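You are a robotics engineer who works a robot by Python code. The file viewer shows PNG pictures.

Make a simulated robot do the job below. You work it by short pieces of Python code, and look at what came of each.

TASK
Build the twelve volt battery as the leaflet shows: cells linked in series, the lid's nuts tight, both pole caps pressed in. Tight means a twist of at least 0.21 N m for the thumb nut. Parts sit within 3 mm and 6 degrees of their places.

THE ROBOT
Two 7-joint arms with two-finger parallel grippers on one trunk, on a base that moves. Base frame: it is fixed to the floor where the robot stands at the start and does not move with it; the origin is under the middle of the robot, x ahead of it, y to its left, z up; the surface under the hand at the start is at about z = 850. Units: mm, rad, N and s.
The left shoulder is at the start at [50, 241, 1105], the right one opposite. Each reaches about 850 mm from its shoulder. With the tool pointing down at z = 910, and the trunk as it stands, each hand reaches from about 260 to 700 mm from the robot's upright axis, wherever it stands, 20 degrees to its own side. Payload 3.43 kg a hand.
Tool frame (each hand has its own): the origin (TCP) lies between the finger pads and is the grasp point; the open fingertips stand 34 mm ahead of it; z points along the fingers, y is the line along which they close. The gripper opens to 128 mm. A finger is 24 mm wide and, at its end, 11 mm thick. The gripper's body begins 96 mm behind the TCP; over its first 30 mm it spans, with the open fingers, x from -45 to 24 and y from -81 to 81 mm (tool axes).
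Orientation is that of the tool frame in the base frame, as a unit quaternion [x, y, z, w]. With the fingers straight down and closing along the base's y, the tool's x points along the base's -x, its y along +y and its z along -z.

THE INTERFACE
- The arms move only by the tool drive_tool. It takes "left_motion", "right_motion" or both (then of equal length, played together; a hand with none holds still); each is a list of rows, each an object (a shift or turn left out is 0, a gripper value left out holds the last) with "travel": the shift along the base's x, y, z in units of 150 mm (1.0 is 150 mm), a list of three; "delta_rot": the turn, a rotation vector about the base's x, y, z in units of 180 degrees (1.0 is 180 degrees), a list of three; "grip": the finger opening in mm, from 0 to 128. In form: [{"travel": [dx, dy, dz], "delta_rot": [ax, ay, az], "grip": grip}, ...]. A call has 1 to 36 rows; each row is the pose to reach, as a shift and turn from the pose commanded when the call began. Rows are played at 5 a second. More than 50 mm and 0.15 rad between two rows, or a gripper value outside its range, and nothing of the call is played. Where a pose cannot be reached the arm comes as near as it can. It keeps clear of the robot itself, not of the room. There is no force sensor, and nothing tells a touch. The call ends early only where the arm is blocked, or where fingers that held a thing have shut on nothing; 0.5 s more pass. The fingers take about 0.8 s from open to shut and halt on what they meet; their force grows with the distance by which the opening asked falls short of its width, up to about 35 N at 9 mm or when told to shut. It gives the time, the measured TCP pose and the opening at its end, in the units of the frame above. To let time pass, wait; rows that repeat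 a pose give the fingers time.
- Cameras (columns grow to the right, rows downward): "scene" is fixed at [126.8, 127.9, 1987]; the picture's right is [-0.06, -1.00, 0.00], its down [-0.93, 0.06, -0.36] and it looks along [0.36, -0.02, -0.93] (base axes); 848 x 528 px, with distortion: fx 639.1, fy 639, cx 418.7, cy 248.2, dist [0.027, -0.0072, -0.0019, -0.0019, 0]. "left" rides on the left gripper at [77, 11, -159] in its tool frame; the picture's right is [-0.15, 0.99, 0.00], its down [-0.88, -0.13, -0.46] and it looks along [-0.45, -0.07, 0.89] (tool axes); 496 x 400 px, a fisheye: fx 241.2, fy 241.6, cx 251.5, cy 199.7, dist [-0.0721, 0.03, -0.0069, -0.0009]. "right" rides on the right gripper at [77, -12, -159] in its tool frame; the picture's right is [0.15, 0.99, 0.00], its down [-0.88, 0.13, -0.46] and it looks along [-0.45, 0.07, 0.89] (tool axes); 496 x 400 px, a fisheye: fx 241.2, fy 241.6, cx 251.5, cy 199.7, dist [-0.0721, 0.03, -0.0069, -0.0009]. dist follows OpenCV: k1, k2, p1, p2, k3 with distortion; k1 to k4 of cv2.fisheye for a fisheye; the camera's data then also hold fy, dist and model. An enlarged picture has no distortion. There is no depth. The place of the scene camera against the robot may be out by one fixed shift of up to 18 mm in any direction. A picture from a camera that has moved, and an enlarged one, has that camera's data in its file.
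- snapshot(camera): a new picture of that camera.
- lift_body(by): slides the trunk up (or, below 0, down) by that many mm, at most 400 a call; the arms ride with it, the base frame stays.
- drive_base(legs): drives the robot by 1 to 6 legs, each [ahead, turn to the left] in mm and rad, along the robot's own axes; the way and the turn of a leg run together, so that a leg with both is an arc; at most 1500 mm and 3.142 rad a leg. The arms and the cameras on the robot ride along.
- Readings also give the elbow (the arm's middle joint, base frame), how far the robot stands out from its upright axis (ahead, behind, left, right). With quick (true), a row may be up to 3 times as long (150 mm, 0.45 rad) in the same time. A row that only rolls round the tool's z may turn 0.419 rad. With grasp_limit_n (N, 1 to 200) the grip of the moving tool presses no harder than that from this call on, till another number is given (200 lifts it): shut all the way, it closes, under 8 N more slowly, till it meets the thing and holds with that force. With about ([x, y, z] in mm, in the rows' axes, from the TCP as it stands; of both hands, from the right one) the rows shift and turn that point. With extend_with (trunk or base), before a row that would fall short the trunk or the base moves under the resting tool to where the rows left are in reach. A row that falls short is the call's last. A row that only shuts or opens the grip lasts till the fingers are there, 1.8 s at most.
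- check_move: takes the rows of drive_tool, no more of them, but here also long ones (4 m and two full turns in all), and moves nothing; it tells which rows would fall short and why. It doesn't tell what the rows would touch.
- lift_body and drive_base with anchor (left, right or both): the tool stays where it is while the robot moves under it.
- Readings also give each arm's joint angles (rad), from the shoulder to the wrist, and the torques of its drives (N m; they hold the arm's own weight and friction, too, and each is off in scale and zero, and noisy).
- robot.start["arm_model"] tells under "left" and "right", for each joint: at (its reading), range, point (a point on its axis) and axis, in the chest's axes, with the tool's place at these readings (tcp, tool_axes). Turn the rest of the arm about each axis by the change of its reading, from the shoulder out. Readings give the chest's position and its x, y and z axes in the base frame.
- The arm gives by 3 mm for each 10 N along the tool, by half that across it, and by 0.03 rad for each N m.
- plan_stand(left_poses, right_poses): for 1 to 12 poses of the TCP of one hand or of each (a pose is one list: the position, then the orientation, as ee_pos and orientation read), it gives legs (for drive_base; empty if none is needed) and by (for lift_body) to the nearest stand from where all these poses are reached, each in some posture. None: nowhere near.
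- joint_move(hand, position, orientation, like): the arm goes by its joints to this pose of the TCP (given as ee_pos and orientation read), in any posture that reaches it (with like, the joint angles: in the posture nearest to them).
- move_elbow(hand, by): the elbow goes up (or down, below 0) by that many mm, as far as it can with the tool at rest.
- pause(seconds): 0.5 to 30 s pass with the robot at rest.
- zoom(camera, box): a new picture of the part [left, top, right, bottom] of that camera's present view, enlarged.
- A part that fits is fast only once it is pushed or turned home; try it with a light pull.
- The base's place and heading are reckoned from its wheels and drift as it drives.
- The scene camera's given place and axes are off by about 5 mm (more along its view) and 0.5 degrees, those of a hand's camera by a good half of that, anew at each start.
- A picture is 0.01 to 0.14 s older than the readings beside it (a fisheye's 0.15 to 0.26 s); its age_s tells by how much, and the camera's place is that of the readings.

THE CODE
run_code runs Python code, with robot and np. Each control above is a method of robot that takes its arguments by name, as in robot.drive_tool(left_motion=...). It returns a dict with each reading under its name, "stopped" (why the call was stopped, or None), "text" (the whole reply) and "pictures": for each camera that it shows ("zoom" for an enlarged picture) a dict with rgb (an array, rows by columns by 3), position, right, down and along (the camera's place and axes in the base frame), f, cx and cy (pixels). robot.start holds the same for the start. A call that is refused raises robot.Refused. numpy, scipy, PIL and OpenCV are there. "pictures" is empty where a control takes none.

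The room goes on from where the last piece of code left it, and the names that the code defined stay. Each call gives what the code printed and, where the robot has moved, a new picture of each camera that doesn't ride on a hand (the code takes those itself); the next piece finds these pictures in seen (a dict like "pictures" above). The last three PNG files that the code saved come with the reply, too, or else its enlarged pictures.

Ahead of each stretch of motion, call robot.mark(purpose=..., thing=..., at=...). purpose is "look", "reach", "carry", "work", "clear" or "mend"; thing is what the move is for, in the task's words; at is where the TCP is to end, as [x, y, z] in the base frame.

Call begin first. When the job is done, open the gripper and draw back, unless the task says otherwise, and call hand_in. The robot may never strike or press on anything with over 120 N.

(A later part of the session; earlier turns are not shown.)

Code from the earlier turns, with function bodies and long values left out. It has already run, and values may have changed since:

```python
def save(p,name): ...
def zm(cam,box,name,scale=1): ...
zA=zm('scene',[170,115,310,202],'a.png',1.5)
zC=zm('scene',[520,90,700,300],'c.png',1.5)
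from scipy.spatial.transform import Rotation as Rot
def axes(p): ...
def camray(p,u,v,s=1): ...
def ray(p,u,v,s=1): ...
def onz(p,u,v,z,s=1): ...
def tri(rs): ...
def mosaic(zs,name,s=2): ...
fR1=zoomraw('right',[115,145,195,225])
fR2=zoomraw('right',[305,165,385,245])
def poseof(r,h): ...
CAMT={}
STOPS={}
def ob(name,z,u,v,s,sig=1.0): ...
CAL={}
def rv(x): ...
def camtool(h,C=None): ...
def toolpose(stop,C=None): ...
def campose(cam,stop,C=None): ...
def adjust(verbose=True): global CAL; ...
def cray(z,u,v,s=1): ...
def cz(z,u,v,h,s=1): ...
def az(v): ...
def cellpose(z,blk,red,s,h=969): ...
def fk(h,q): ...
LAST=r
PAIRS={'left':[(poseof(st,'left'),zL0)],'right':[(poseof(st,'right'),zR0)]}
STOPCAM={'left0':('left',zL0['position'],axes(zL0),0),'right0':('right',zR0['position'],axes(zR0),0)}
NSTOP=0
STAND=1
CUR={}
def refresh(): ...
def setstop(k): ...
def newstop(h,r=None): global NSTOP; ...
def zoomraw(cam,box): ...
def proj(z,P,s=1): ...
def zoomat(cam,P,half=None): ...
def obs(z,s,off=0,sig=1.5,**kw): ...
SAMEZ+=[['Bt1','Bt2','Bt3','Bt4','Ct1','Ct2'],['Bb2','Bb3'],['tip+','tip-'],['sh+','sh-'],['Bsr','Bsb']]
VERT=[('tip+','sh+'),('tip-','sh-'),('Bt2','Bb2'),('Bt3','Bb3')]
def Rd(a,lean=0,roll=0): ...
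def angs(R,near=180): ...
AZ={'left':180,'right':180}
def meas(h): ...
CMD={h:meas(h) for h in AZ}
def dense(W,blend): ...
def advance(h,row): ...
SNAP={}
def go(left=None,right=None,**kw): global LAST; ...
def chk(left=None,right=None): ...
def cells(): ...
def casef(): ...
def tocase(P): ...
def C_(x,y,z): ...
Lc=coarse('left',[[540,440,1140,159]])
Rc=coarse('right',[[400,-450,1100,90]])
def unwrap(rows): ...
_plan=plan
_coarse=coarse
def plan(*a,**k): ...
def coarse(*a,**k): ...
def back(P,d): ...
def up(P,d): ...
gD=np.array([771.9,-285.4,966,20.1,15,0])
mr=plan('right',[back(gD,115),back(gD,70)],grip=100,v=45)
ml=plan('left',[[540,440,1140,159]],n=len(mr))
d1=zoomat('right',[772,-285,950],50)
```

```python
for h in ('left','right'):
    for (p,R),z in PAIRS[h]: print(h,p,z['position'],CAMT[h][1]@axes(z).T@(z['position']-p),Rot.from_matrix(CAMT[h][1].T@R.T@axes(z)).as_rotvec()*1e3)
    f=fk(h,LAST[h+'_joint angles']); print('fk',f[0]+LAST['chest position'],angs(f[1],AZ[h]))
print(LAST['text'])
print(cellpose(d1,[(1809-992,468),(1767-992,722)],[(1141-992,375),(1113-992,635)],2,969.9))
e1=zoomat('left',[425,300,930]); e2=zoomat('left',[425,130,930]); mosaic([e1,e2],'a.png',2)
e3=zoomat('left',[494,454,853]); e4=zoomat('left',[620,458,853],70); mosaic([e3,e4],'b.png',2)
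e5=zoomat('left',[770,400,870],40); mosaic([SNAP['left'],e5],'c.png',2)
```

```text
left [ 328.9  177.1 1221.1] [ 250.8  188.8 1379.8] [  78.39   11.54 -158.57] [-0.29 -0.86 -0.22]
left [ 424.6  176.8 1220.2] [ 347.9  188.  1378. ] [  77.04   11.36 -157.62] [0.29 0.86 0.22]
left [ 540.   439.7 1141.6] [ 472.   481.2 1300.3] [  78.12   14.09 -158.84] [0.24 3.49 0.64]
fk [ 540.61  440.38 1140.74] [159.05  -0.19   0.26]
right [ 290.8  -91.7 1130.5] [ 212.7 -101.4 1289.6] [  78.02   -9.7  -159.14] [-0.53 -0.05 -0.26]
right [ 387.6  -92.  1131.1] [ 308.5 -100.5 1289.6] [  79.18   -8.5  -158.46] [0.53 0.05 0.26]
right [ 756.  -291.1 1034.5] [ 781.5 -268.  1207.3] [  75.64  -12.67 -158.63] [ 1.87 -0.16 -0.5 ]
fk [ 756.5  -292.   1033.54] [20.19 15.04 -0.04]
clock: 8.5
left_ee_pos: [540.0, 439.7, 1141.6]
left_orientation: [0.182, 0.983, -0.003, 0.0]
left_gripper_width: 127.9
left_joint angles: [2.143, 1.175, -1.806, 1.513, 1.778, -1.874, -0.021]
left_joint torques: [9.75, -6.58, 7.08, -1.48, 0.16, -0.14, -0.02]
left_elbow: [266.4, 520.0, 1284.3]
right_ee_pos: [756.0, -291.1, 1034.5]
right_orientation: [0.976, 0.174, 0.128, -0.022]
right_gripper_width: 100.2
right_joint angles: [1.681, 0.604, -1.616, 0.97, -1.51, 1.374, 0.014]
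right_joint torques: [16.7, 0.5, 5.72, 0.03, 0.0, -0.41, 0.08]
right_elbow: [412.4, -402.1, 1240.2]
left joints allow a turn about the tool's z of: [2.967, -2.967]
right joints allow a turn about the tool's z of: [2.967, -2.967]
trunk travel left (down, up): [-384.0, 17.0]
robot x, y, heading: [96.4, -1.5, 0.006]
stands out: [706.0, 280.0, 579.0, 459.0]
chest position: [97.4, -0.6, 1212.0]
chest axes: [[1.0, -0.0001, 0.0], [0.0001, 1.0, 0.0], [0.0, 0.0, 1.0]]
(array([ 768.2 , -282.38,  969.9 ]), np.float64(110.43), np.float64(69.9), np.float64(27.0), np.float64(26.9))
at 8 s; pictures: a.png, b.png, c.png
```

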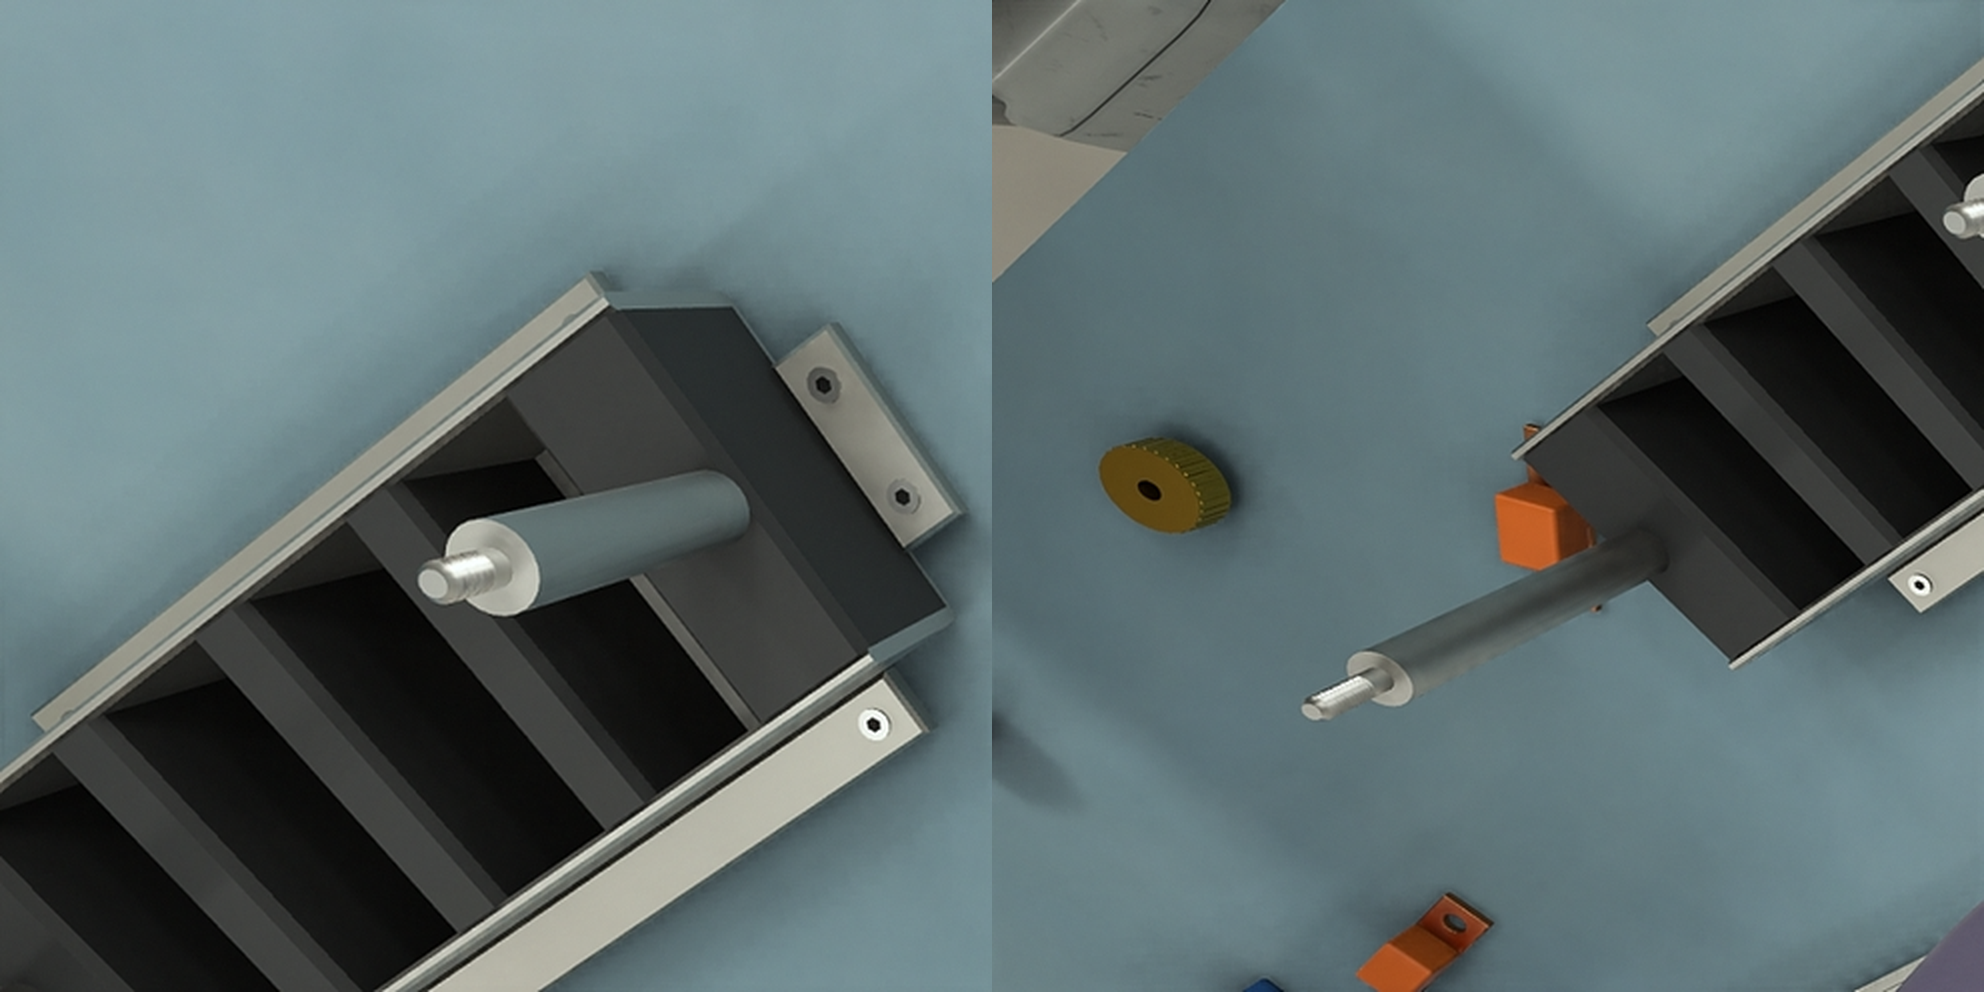

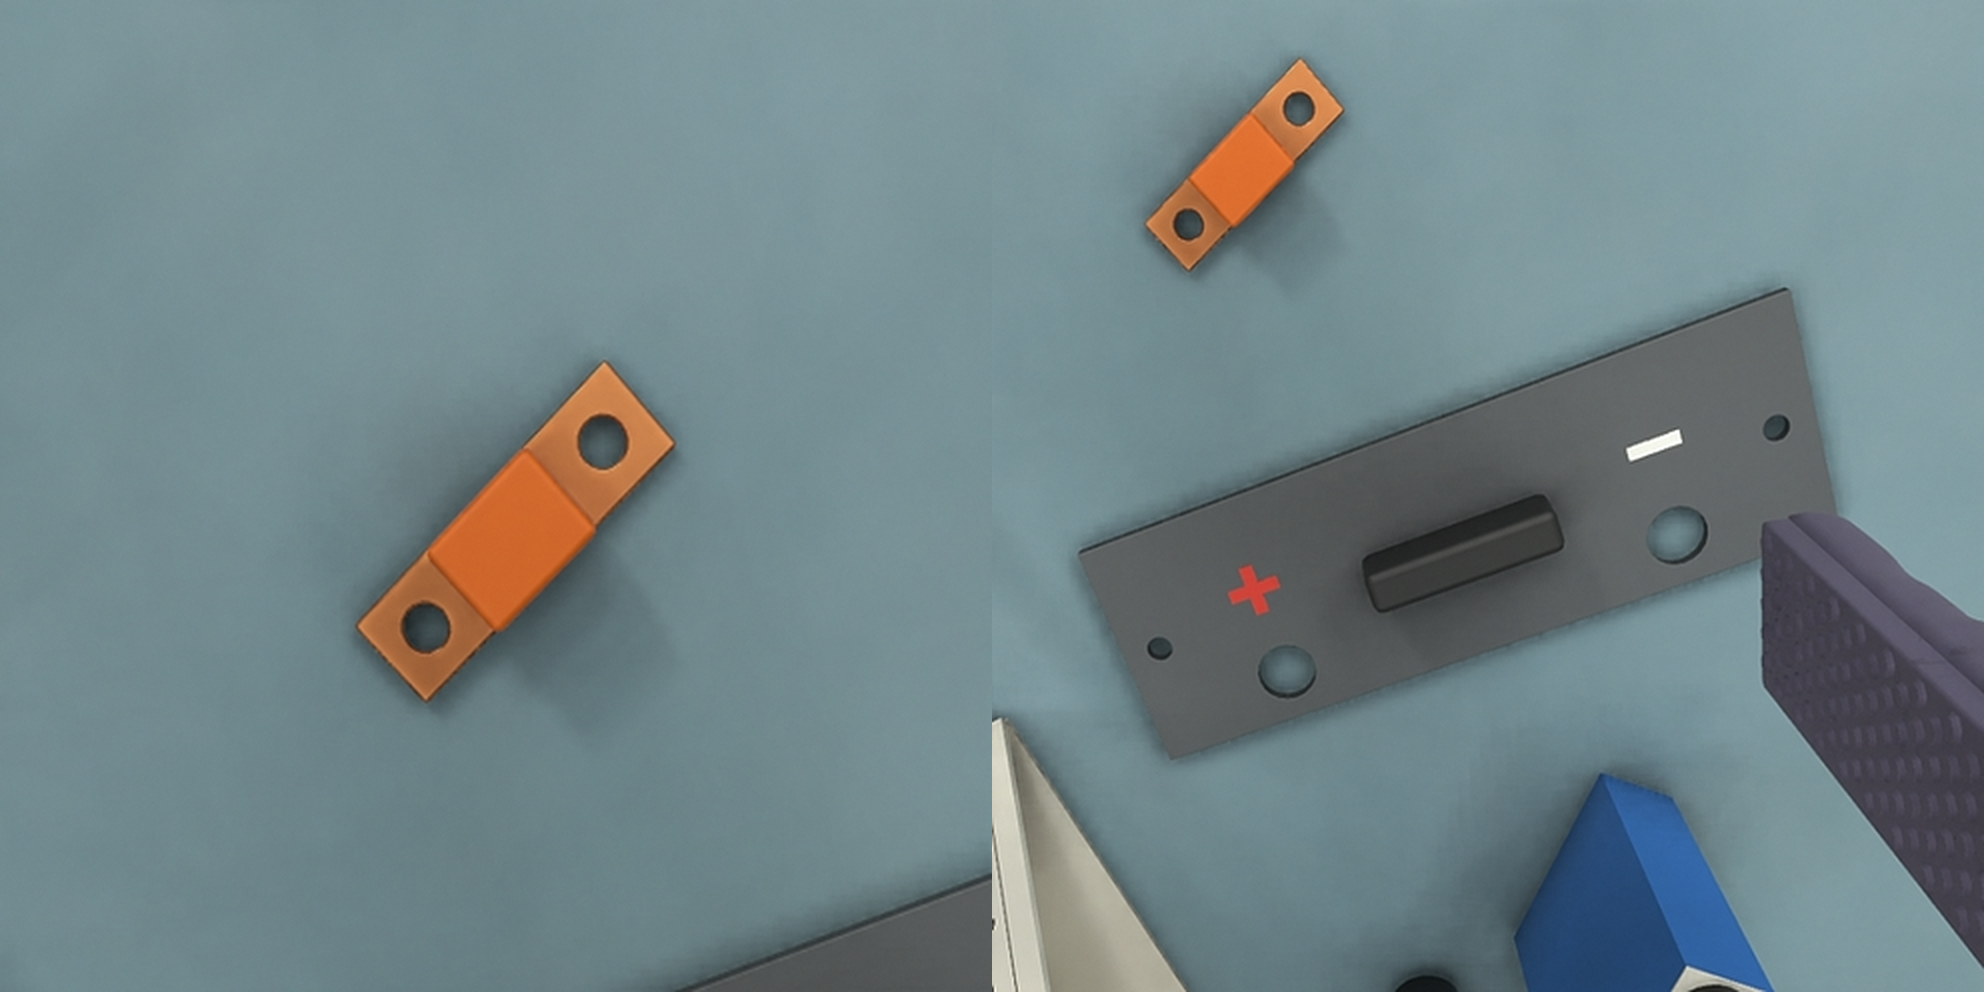

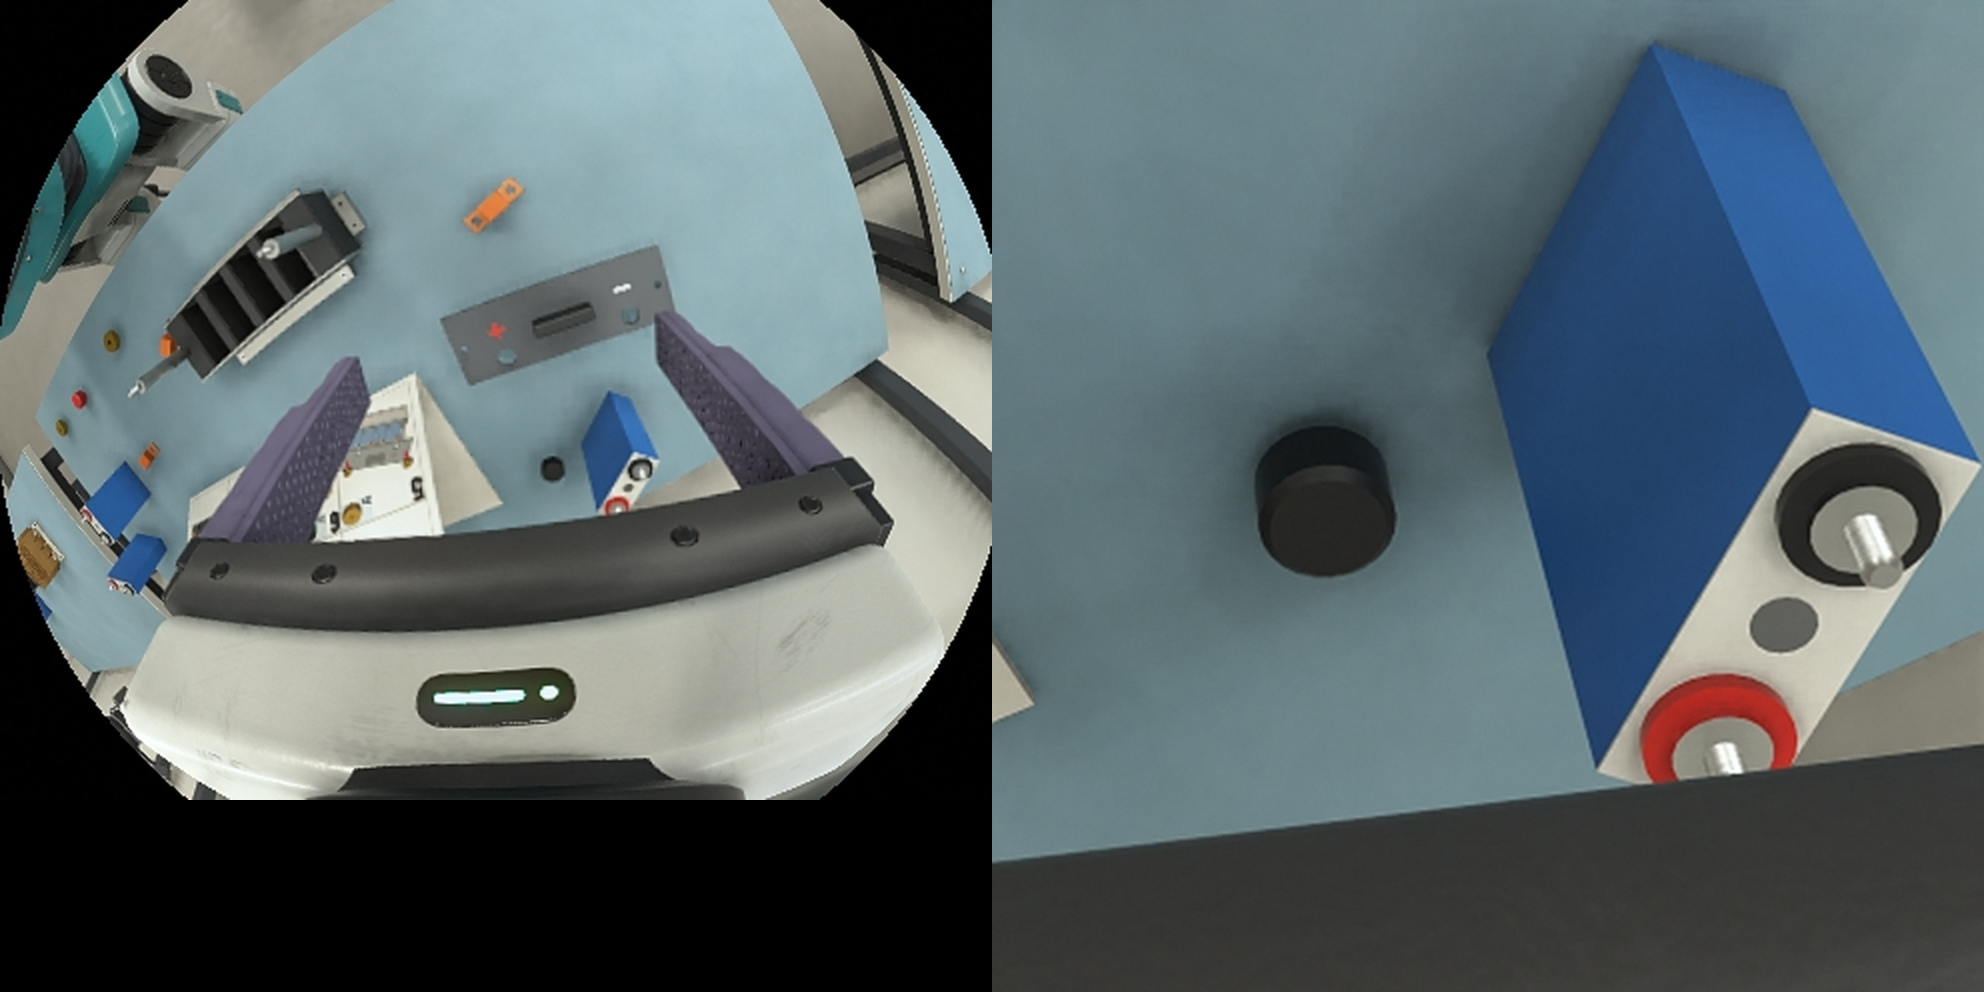

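```python
READ={'left0':PAIRS['left'][0][0],'right0':PAIRS['right'][0][0],'left1':PAIRS['left'][1][0],'right2':PAIRS['right'][1][0],'left3':PAIRS['left'][2][0],'right4':PAIRS['right'][2][0]}
print(list(STOPCAM))
CAMT['left']=(np.array([77,11.3,-159.]),CAMT['left'][1]); CAMT['right']=(np.array([77,-11.6,-159.]),CAMT['right'][1])
def camderived(k):
    h,c,M,sd=STOPCAM[k]; R=M@CAMT[h][1].T; return c-R@CAMT[h][0],R
def setstop(k):
    h,c,M,sd=STOPCAM[k]; p,R=camderived(k); p2,R2=READ[k]
    STOPS[k]=(h,0.35*p+0.65*p2,Rot.from_matrix([R,R2]).mean().as_matrix(),sd)
def newstop(h,r=None):
    global NSTOP
    r=r or LAST; NSTOP+=1; k=h+str(NSTOP)
    z=robot.snapshot(camera=h)['pictures'][h]; z['cam']=h; z['stop']=k
    READ[k]=poseof(r,h); STOPCAM[k]=(h,z['position'],axes(z),STAND); setstop(k); CUR[h]=k; CMDLOG[k]=CMD[h].copy()
    return z
CMDLOG={'left1':np.array([425.28,176.71,1219.73,180.01,.12,-.05]),'right2':np.array([387.02,-91.4,1130.76,179.99,.03,0]),'left3':CMD['left'].copy(),'right4':CMD['right'].copy()}
for k in STOPCAM: setstop(k)
obs(d1,2,992,3,D1=(1809,468),D2=(1767,722),D3=(1141,375),D4=(1113,635))
obs(zC,1.5,D1=(704,33),D2=(732,75),D3=(582,82),D4=(609,125))
obs(e1,2,tip_p=(432.5,581),sh_p=(493,567),cF_p=(607,301),cB_p=(873,661),s5=(874,724))
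obs(e2,2,992,tip_m=(1311,712),sh_m=(1380.5,679),cF_m=(1512,457),cB_m=(1732,668),s6=(1919.5,584.5),nut1=(1149.5,490))
obs(e3,2,k1h=(603,441.5),k1g=(426,627.5))
obs(e4,2,992,lid1=(1080,553),lid2=(1171,759),lid4=(1788,291),lidh_p=(1160,648.5),lidh_m=(1776,427.5))
obs(e5,2,992,2,At1=(1813,408),At2=(1980,464),At3=(1598,770),Ab1=(1654,44),Ab3=(1487,355))
obs(zA,1.5,At1=(319,430),At2=(236,344),At3=(601,215),Ab1=(486,693),Ab3=(740,493))
SAMEZ[4]+=['D1','D2','D3','D4','At1','At2','At3']; SAMEZ[5]+=['Ab1','Ab3']; SAMEZ[2]+=['s5','s6']; VERT+=[('At1','Ab1'),('At3','Ab3')]
SIGSTOP=np.array([.7,.7,.7,1.5,1.5,1.5])
adjust(['sh+','sh-','tip+','cF+','D1','Ab1','k1h','s5','s6','nut1','lid1'])
for k,v in cells().items(): print(k,v[0],np.array(v[1:]))
def pose6(k):
    p,R=toolpose(k); return np.r_[p,angs(R,CMDLOG[k][3])]
for k in CMDLOG: print(k,'read',READ[k][0]-CMDLOG[k][:3],'cam',camderived(k)[0]-CMDLOG[k][:3],'fit',pose6(k)-CMDLOG[k])
print(cellpose(d1,[(1809-992,468),(1767-992,722)],[(1141-992,375),(1113-992,635)],2,CAL['PD1'][2]))
```

```text
['left0', 'right0', 'left1', 'right2', 'left3', 'right4']
cost 54.24113597357731 471 212
camscene [13.84  2.51 -4.01 -2.4   7.17  3.98] +- [1.58 1.44 2.14 1.42 1.12 1.11]
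camleft [-0.17 -1.7   1.47  2.76 -1.2   7.17] +- [0.68 0.64 1.49 1.59 1.2  1.13]
camright [-0.02  0.67  2.54 -1.39  0.48 -0.  ] +- [0.68 0.62 1.48 1.7  1.35 1.16]
fing [ 1.04  1.55 -0.61 -0.15  0.02] +- [0.63 0.8  0.96 0.12 0.28]
stopleft0 [-0.11 -0.15 -0.04  0.27 -0.32  0.09] +- [0.58 0.58 0.55 1.19 1.26 1.25]
stand0 [1.81 0.02 0.01 0.06 0.02 0.27] +- [0.76 0.92 0.63 0.84 0.87 1.44]
stopright0 [ 0.13  0.15  0.04 -0.14  0.42 -0.21] +- [0.58 0.58 0.54 1.16 1.29 1.24]
stopleft1 [-0.49  0.15  0.84 -0.08 -0.71 -0.12] +- [0.48 0.46 0.49 1.09 1.18 0.98]
stopright2 [-0.07 -0.03 -0.34 -0.03 -0.72  0.76] +- [0.51 0.55 0.51 1.13 1.29 1.17]
stopright4 [ 0.05  0.07 -0.14  0.02 -0.01 -0.06] +- [0.63 0.65 0.68 1.5  1.5  1.49]
stopleft3 [ 0.45 -0.2  -0.24  0.31  1.54  0.2 ] +- [0.55 0.59 0.5  1.12 1.29 0.98]
PAb1 [714.82 464.56 852.62] +- [0.92 0.96 1.6 ]
PD1 [ 796.26 -312.41  970.2 ] +- [0.74 0.73 1.51]
PcF+ [387.21 325.48 910.6 ] +- [0.76 0.79 1.49]
Pk1h [487.36 475.42 853.6 ] +- [0.87 0.98 1.52]
Plid1 [563.09 353.55 854.87] +- [0.84 0.85 1.62]
Pnut1 [334.65 -41.06 866.33] +- [0.68 0.58 1.57]
Ps5 [473.12 298.6  859.73] +- [0.79 0.84 1.53]
Ps6 [476.87 140.56 859.73] +- [0.8  0.9  1.53]
Psh+ [425.26 318.37 996.14] +- [0.7  0.76 1.47]
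Psh- [430.36 118.46 996.15] +- [0.59 0.58 1.47]
Ptip+ [ 425.24  318.38 1013.26] +- [0.7  0.76 1.47]
big cF+ scene None [-0.08 -3.72]
fing res [-0.1  -0.57  0.47 -0.39 -0.66  0.14  0.23  0.85  0.09  0.26 -0.32 -0.65  0.25  0.21 -0.03  0.19]
A [747.33 446.17 970.24] [-50.09  69.9   26.7   26.8 ]
B [ 505.28 -216.79  970.24] [-179.31   69.8    26.6    27.  ]
C [ 606.   -317.94  970.24] [-117.33   69.7    26.2    26.3 ]
D [ 771.38 -284.3   970.24] [110.19  69.5   26.6   26.6 ]
left1 read [-0.68  0.09  0.47] cam [-0.72  0.15 -0.91] fit [-1.18  0.26  0.83 -0.01 -0.04  0.03]
right2 read [ 0.58 -0.6   0.34] cam [-1.6  2.5 -0.2] fit [-0.26  0.46 -0.19  0.05 -0.06 -0.  ]
left3 read [ 0.  -0.3  1.6] cam [-0.05  2.7   1.43] fit [0.43 0.55 1.31 0.06 0.02 0.26]
right4 read [1.11 0.53 0.89] cam [-0.4   1.11  0.17] fit [ 0.63  0.8   0.49  0.14 -0.02 -0.08]
(array([ 771.4 , -284.35,  970.2 ]), np.float64(110.43), np.float64(70.1), np.float64(27.1), np.float64(27.0))
at 8 s; pictures: none, as the robot has not moved
```

```python
def meas(h): return pose6(CUR[h])
_plan2=plan
def plan(h,W,**k):
    k.setdefault('frm','cmd'); return _plan2(h,W,**k)
def withgrip(rows,g): return rows+[dict(rows[-1],grip=float(g))]
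def hv(a): return np.array([np.cos(np.radians(a)),np.sin(np.radians(a)),0])
CMD['right'][:3]+=[0.2,0.6,0.2]; CMD['left'][:3]+=[-0.4,0.4,1.0]
gD=np.r_[np.array([771.4,-284.3,966])-4*hv(20.3),20.25,15,0]
r=go(right=withgrip(plan('right',[gD],v=25),0))
d2=zoomat('right',[771.4,-284.3,960],62); s=zoomat('scene',[771,-284,930]); mosaic([d2],'a.png',2); mosaic([s],'b.png',1.5)
```

```text
["right joints allow a turn about the tool's z of: [2.967, -2.967]"]
right t 11.0 meas [ 767.46 -287.08  965.03   20.26   15.01   -0.07] cmd [ 767.65 -285.69  966.     20.25   15.      0.  ] w 69.7 
   q [1.56, 0.555, -1.628, 0.89, -1.534, 1.255, -0.019] tau [17.21, 0.32, 5.51, -0.1, 0.09, -0.29, 0.04] chest z 1212.0
at 11 s; pictures: scene, a.png, b.png
```

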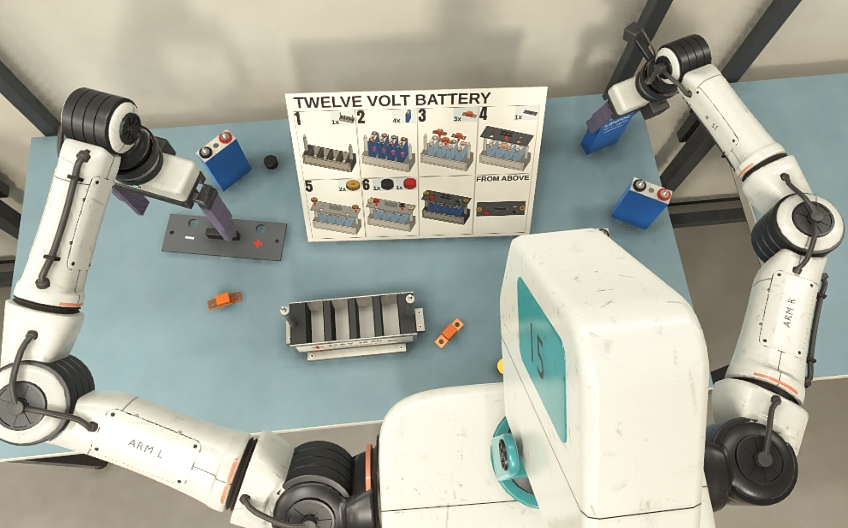

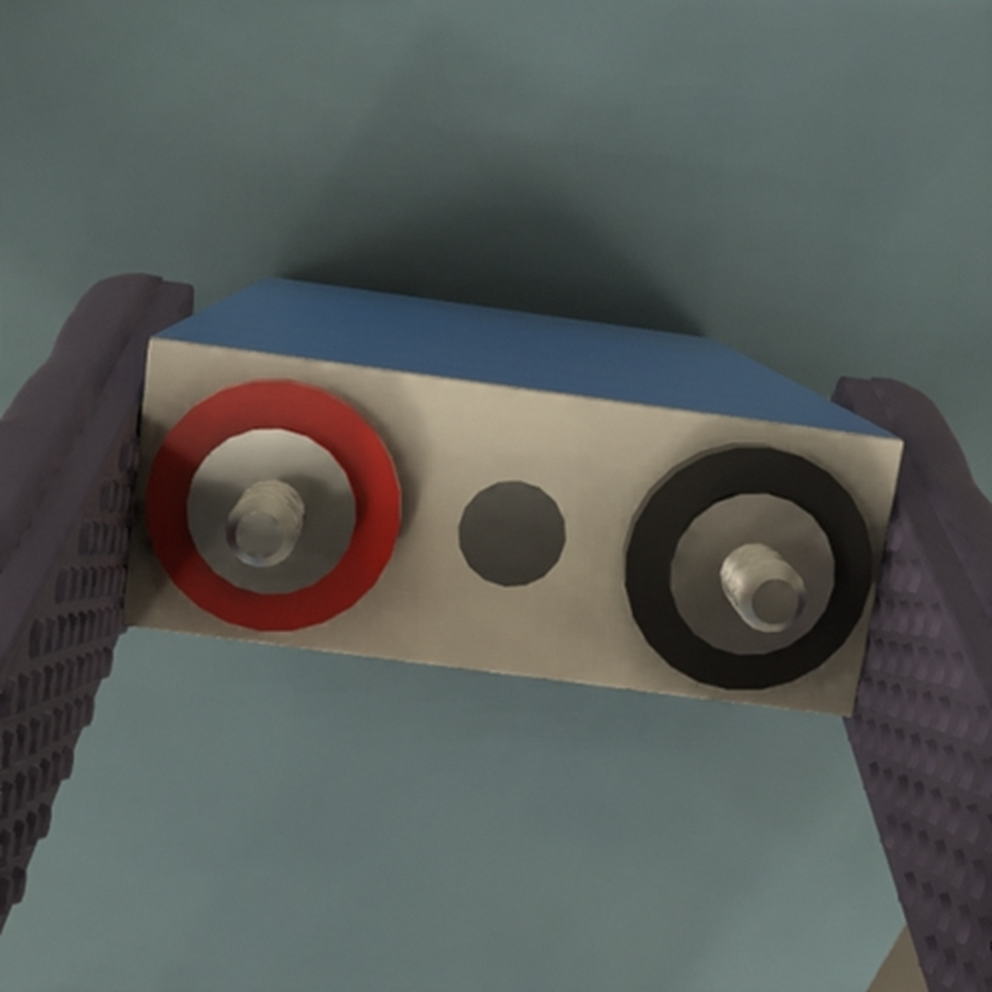

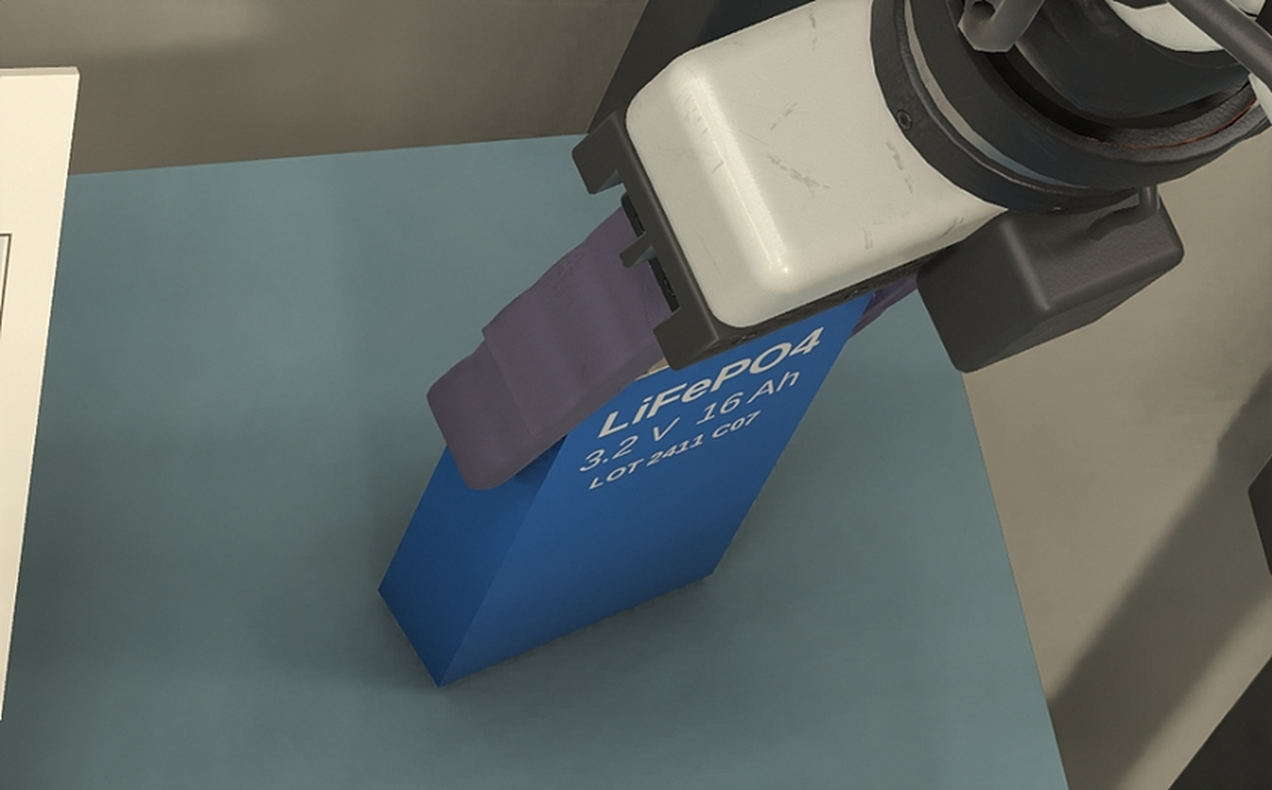

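```python
print(cellpose(d2,[(903,440),(851,716)],[(151,337),(126,626)],2,CAL['PD1'][2]))
YAW=casef()[1]; print(casef())
SLOT={1:64.5,2:21.5,3:-21.5,4:-64.5}
pD=np.r_[C_(0,SLOT[3],968)-4*hv(90+YAW),90+YAW,15,0]
m=plan('right',[[765,-287,1135,24,15],[600,-190,1148,50,15],up(pD,180),up(pD,66)],blend=[70,80,42],v=42)
chk(right=m)
robot.mark(purpose='carry',thing='cell to slot 3 of the case',at=pD[:3].tolist())
r=go(right=m)
d3=zoomat('right',meas('right')[:3]+[0,4,-6],62); d4=zoomat('right',C_(0,70,930),70); mosaic([d3,d4],'a.png',2)
s=zoomraw('scene',[278,270,430,364]); mosaic([s],'b.png',2)
e=zoomat('left',C_(0,-10,950),55); mosaic([e],'c.png',2)
```

```text
(array([ 771.08, -285.9 ,  970.2 ]), np.float64(110.35), np.float64(69.8), np.float64(27.0), np.float64(27.1))
(array([427.81, 218.41, 996.14]), np.float64(1.4604558683091966))
22 every row is in reach
STOPPED clock: 12.6
left_ee_pos: [539.9, 439.7, 1141.8]
left_orientation: [0.182, 0.983, -0.002, 0.0]
left_gripper_width: 127.9
left_joint angles: [2.143, 1.175, -1.806, 1.515, 1.778, -1.874, -0.019]
left_joint torques: [9.73, -5.82, 7.3, -1.86, 0.18, -0.08, -0.1]
left_elbow: [266.4, 520.0, 1284.3]
right_ee_pos: [753.1, -277.3, 1111.2]
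right_orientation: [0.967, 0.219, 0.125, -0.028]
right_gripper_width: 0.1
right_joint angles: [1.794, 0.539, -1.562, 0.874, -1.477, 1.531, -0.099]
right_joint torques: [16.95, -0.61, 5.21, -0.22, 0.16, -0.19, 0.05]
right_elbow: [415.1, -381.6, 1275.6]
right joints allow a turn about the tool's z of: [3.142, -2.793]
trunk travel left (down, up): [-384.0, 17.0]
robot x, y, heading: [96.4, -1.5, 0.006]
stands out: [701.0, 280.0, 579.0, 439.0]
chest position: [97.5, -0.4, 1212.0]
chest axes: [[1.0, 0.0, 0.0], [0.0, 1.0, -0.0002], [0.0, 0.0002, 1.0]]
stopped in row 5 (right hand): the held thing left the tool; the commanded pose is now the measured one
right t 12.6 meas [ 752.75 -276.79 1111.48   25.51   14.77   -0.02] cmd [ 428.46  192.92 1034.     91.46   15.      0.  ] w 0.1 
   q [1.794, 0.539, -1.562, 0.874, -1.477, 1.531, -0.099] tau [16.95, -0.61, 5.21, -0.22, 0.16, -0.19, 0.05] chest z 1212.0
at 14 s; pictures: scene, a.png, b.png, c.png
```

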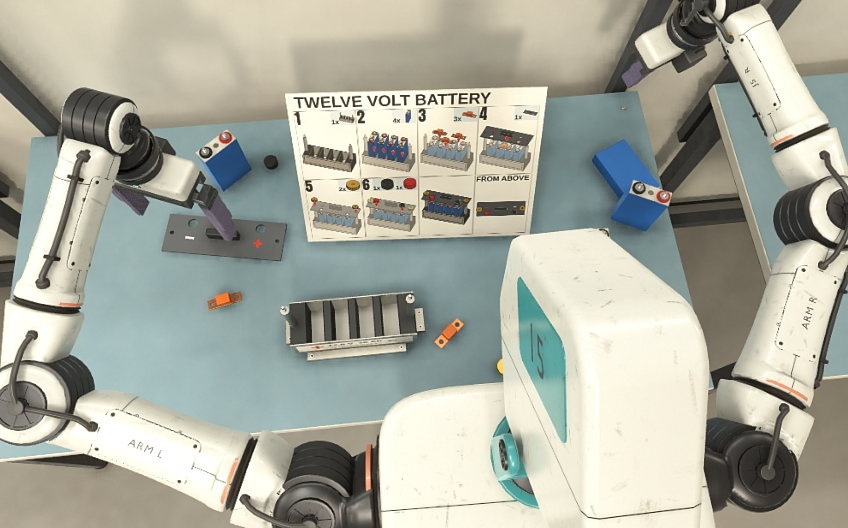

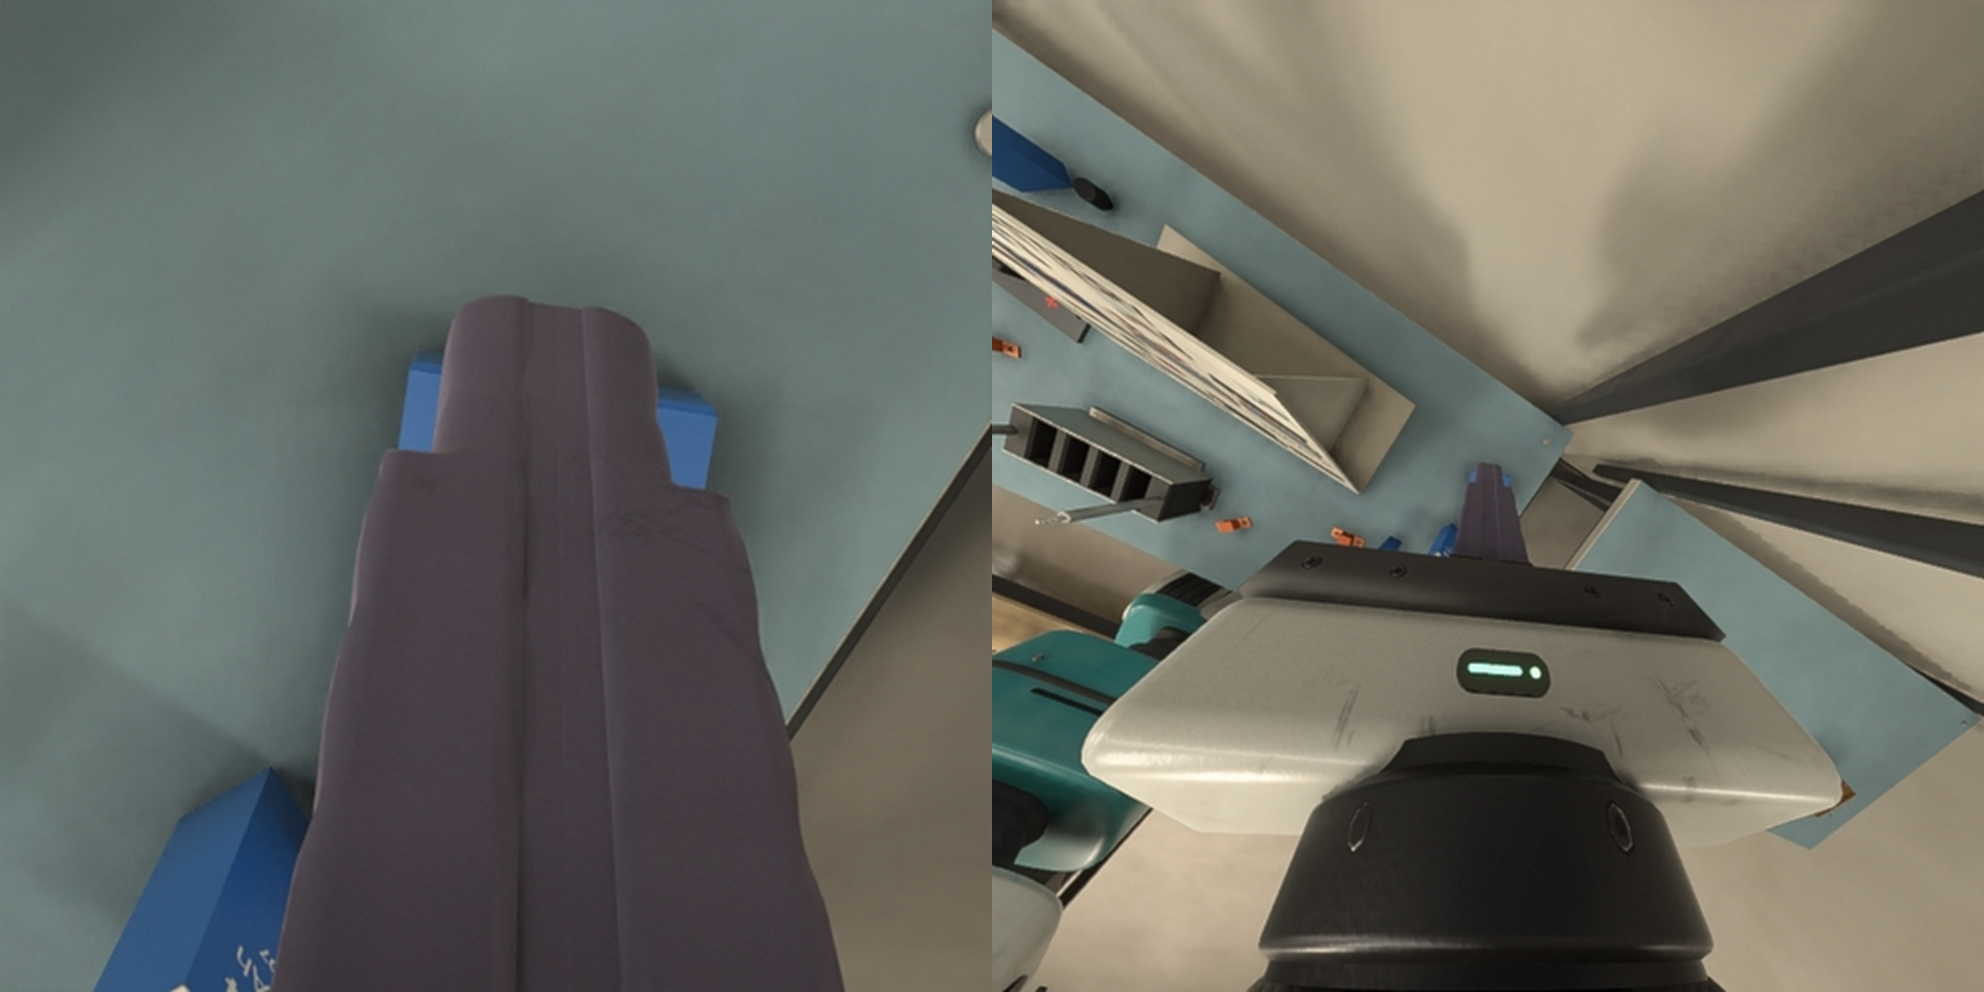

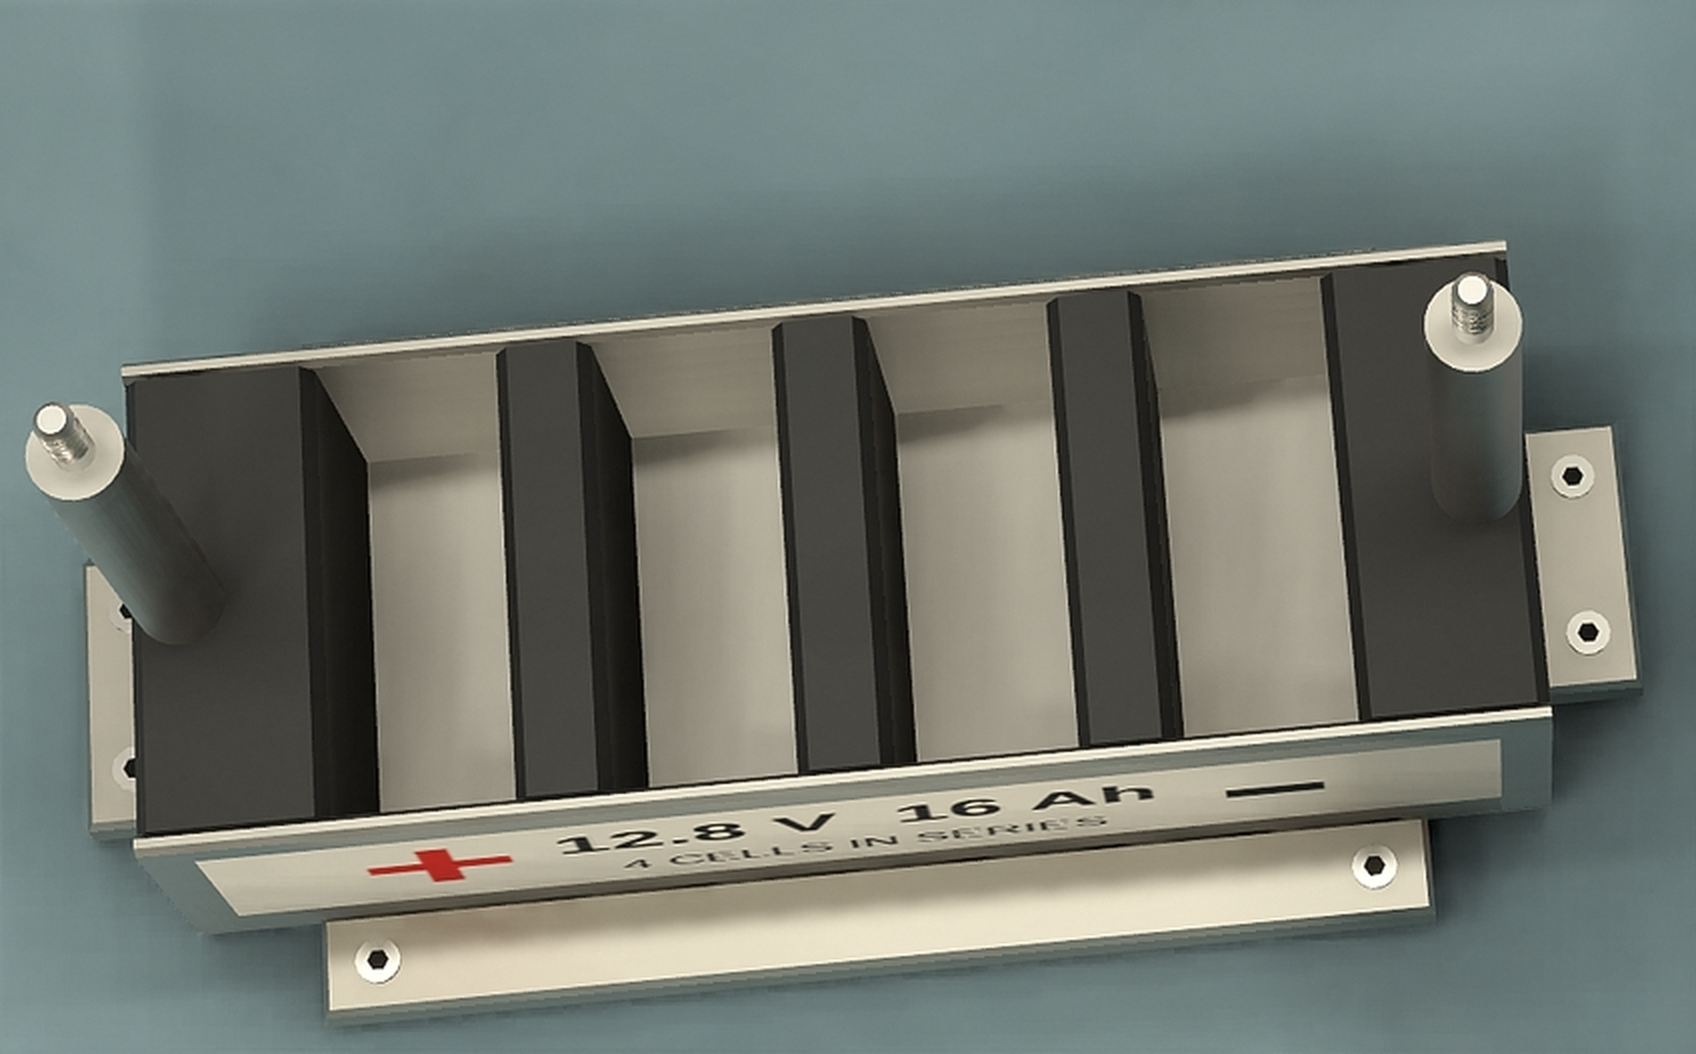

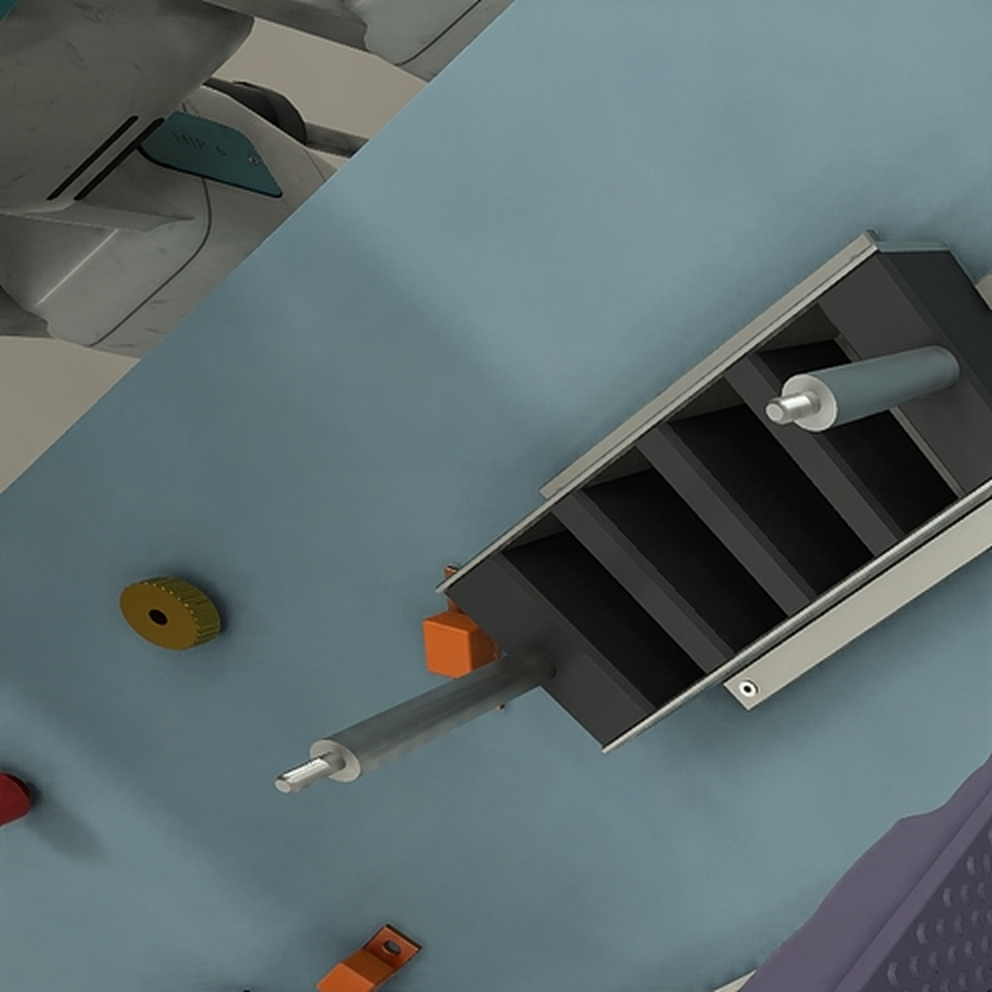

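```python
CMD['right']=meas('right'); AZ['right']=25.5; CMDLOG[CUR['right']]=CMD['right'].copy()
s1=zoomat('scene',[690,-310,880]); mosaic([s1],'a.png',2)
e=zoomat('left',[690,-310,880],30); e_=zoomat('left',meas('right')[:3],30); mosaic([e,e_],'b.png',2)
s2=zoomat('scene',meas('right')[:3]); mosaic([s2],'c.png',1.5)
def intool(z,u,v,zt,s=2):
    o,M=camtool(z['cam']); d=M@camray(z,u,v,s); return o+d*(zt-o[2])/d[2]
print('grasp tips',intool(d2,193,285,33.4),intool(d2,838,378,33.4),'pad backs',intool(d2,162,280,33.4),intool(d2,870,380,33.4))
print('closed pad backs',intool(d3,527,301,33.4),intool(d3,584,309,33.4))
print('open',intool(fR1,598,173,33.4,1.5),intool(fR1,566,168,33.4,1.5),intool(fR2,917-744,153,33.4,1.5),intool(fR2,947-744,157,33.4,1.5))
print([np.round(np.array(x['travel'])*150,1) for x in m[:7]], m[0])
```

```text
grasp tips [ 11.86 -35.94  33.4 ] [11.56 35.99 33.4 ] pad backs [ 11.93 -39.31  33.4 ] [11.85 39.59 33.4 ]
closed pad backs [11.94 -2.89 33.4 ] [11.94  3.45 33.4 ]
open [ 11.93 -64.96  33.4 ] [ 11.99 -68.51  33.4 ] [11.91 65.38 33.4 ] [11.94 68.92 33.4 ]
[array([-0.3, -0.1, 18.5]), array([-0.9, -0.4, 55.6]), array([-1.5, -0.8, 96.8]), array([ -8.3,   2.6, 137. ]), array([-33.1,  16.7, 165.6]), array([-67.6,  36.9, 174.1]), array([-103.1,   57.8,  176.9])] {'travel': [-0.0019374763364392797, -0.0009599853334786228, 0.12363239265092336], 'delta_rot': [-6.8324171782826556e-18, -3.0501423050863618e-18, 0.002286101935113327]}
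at 14 s; pictures: a.png, b.png, c.png
```

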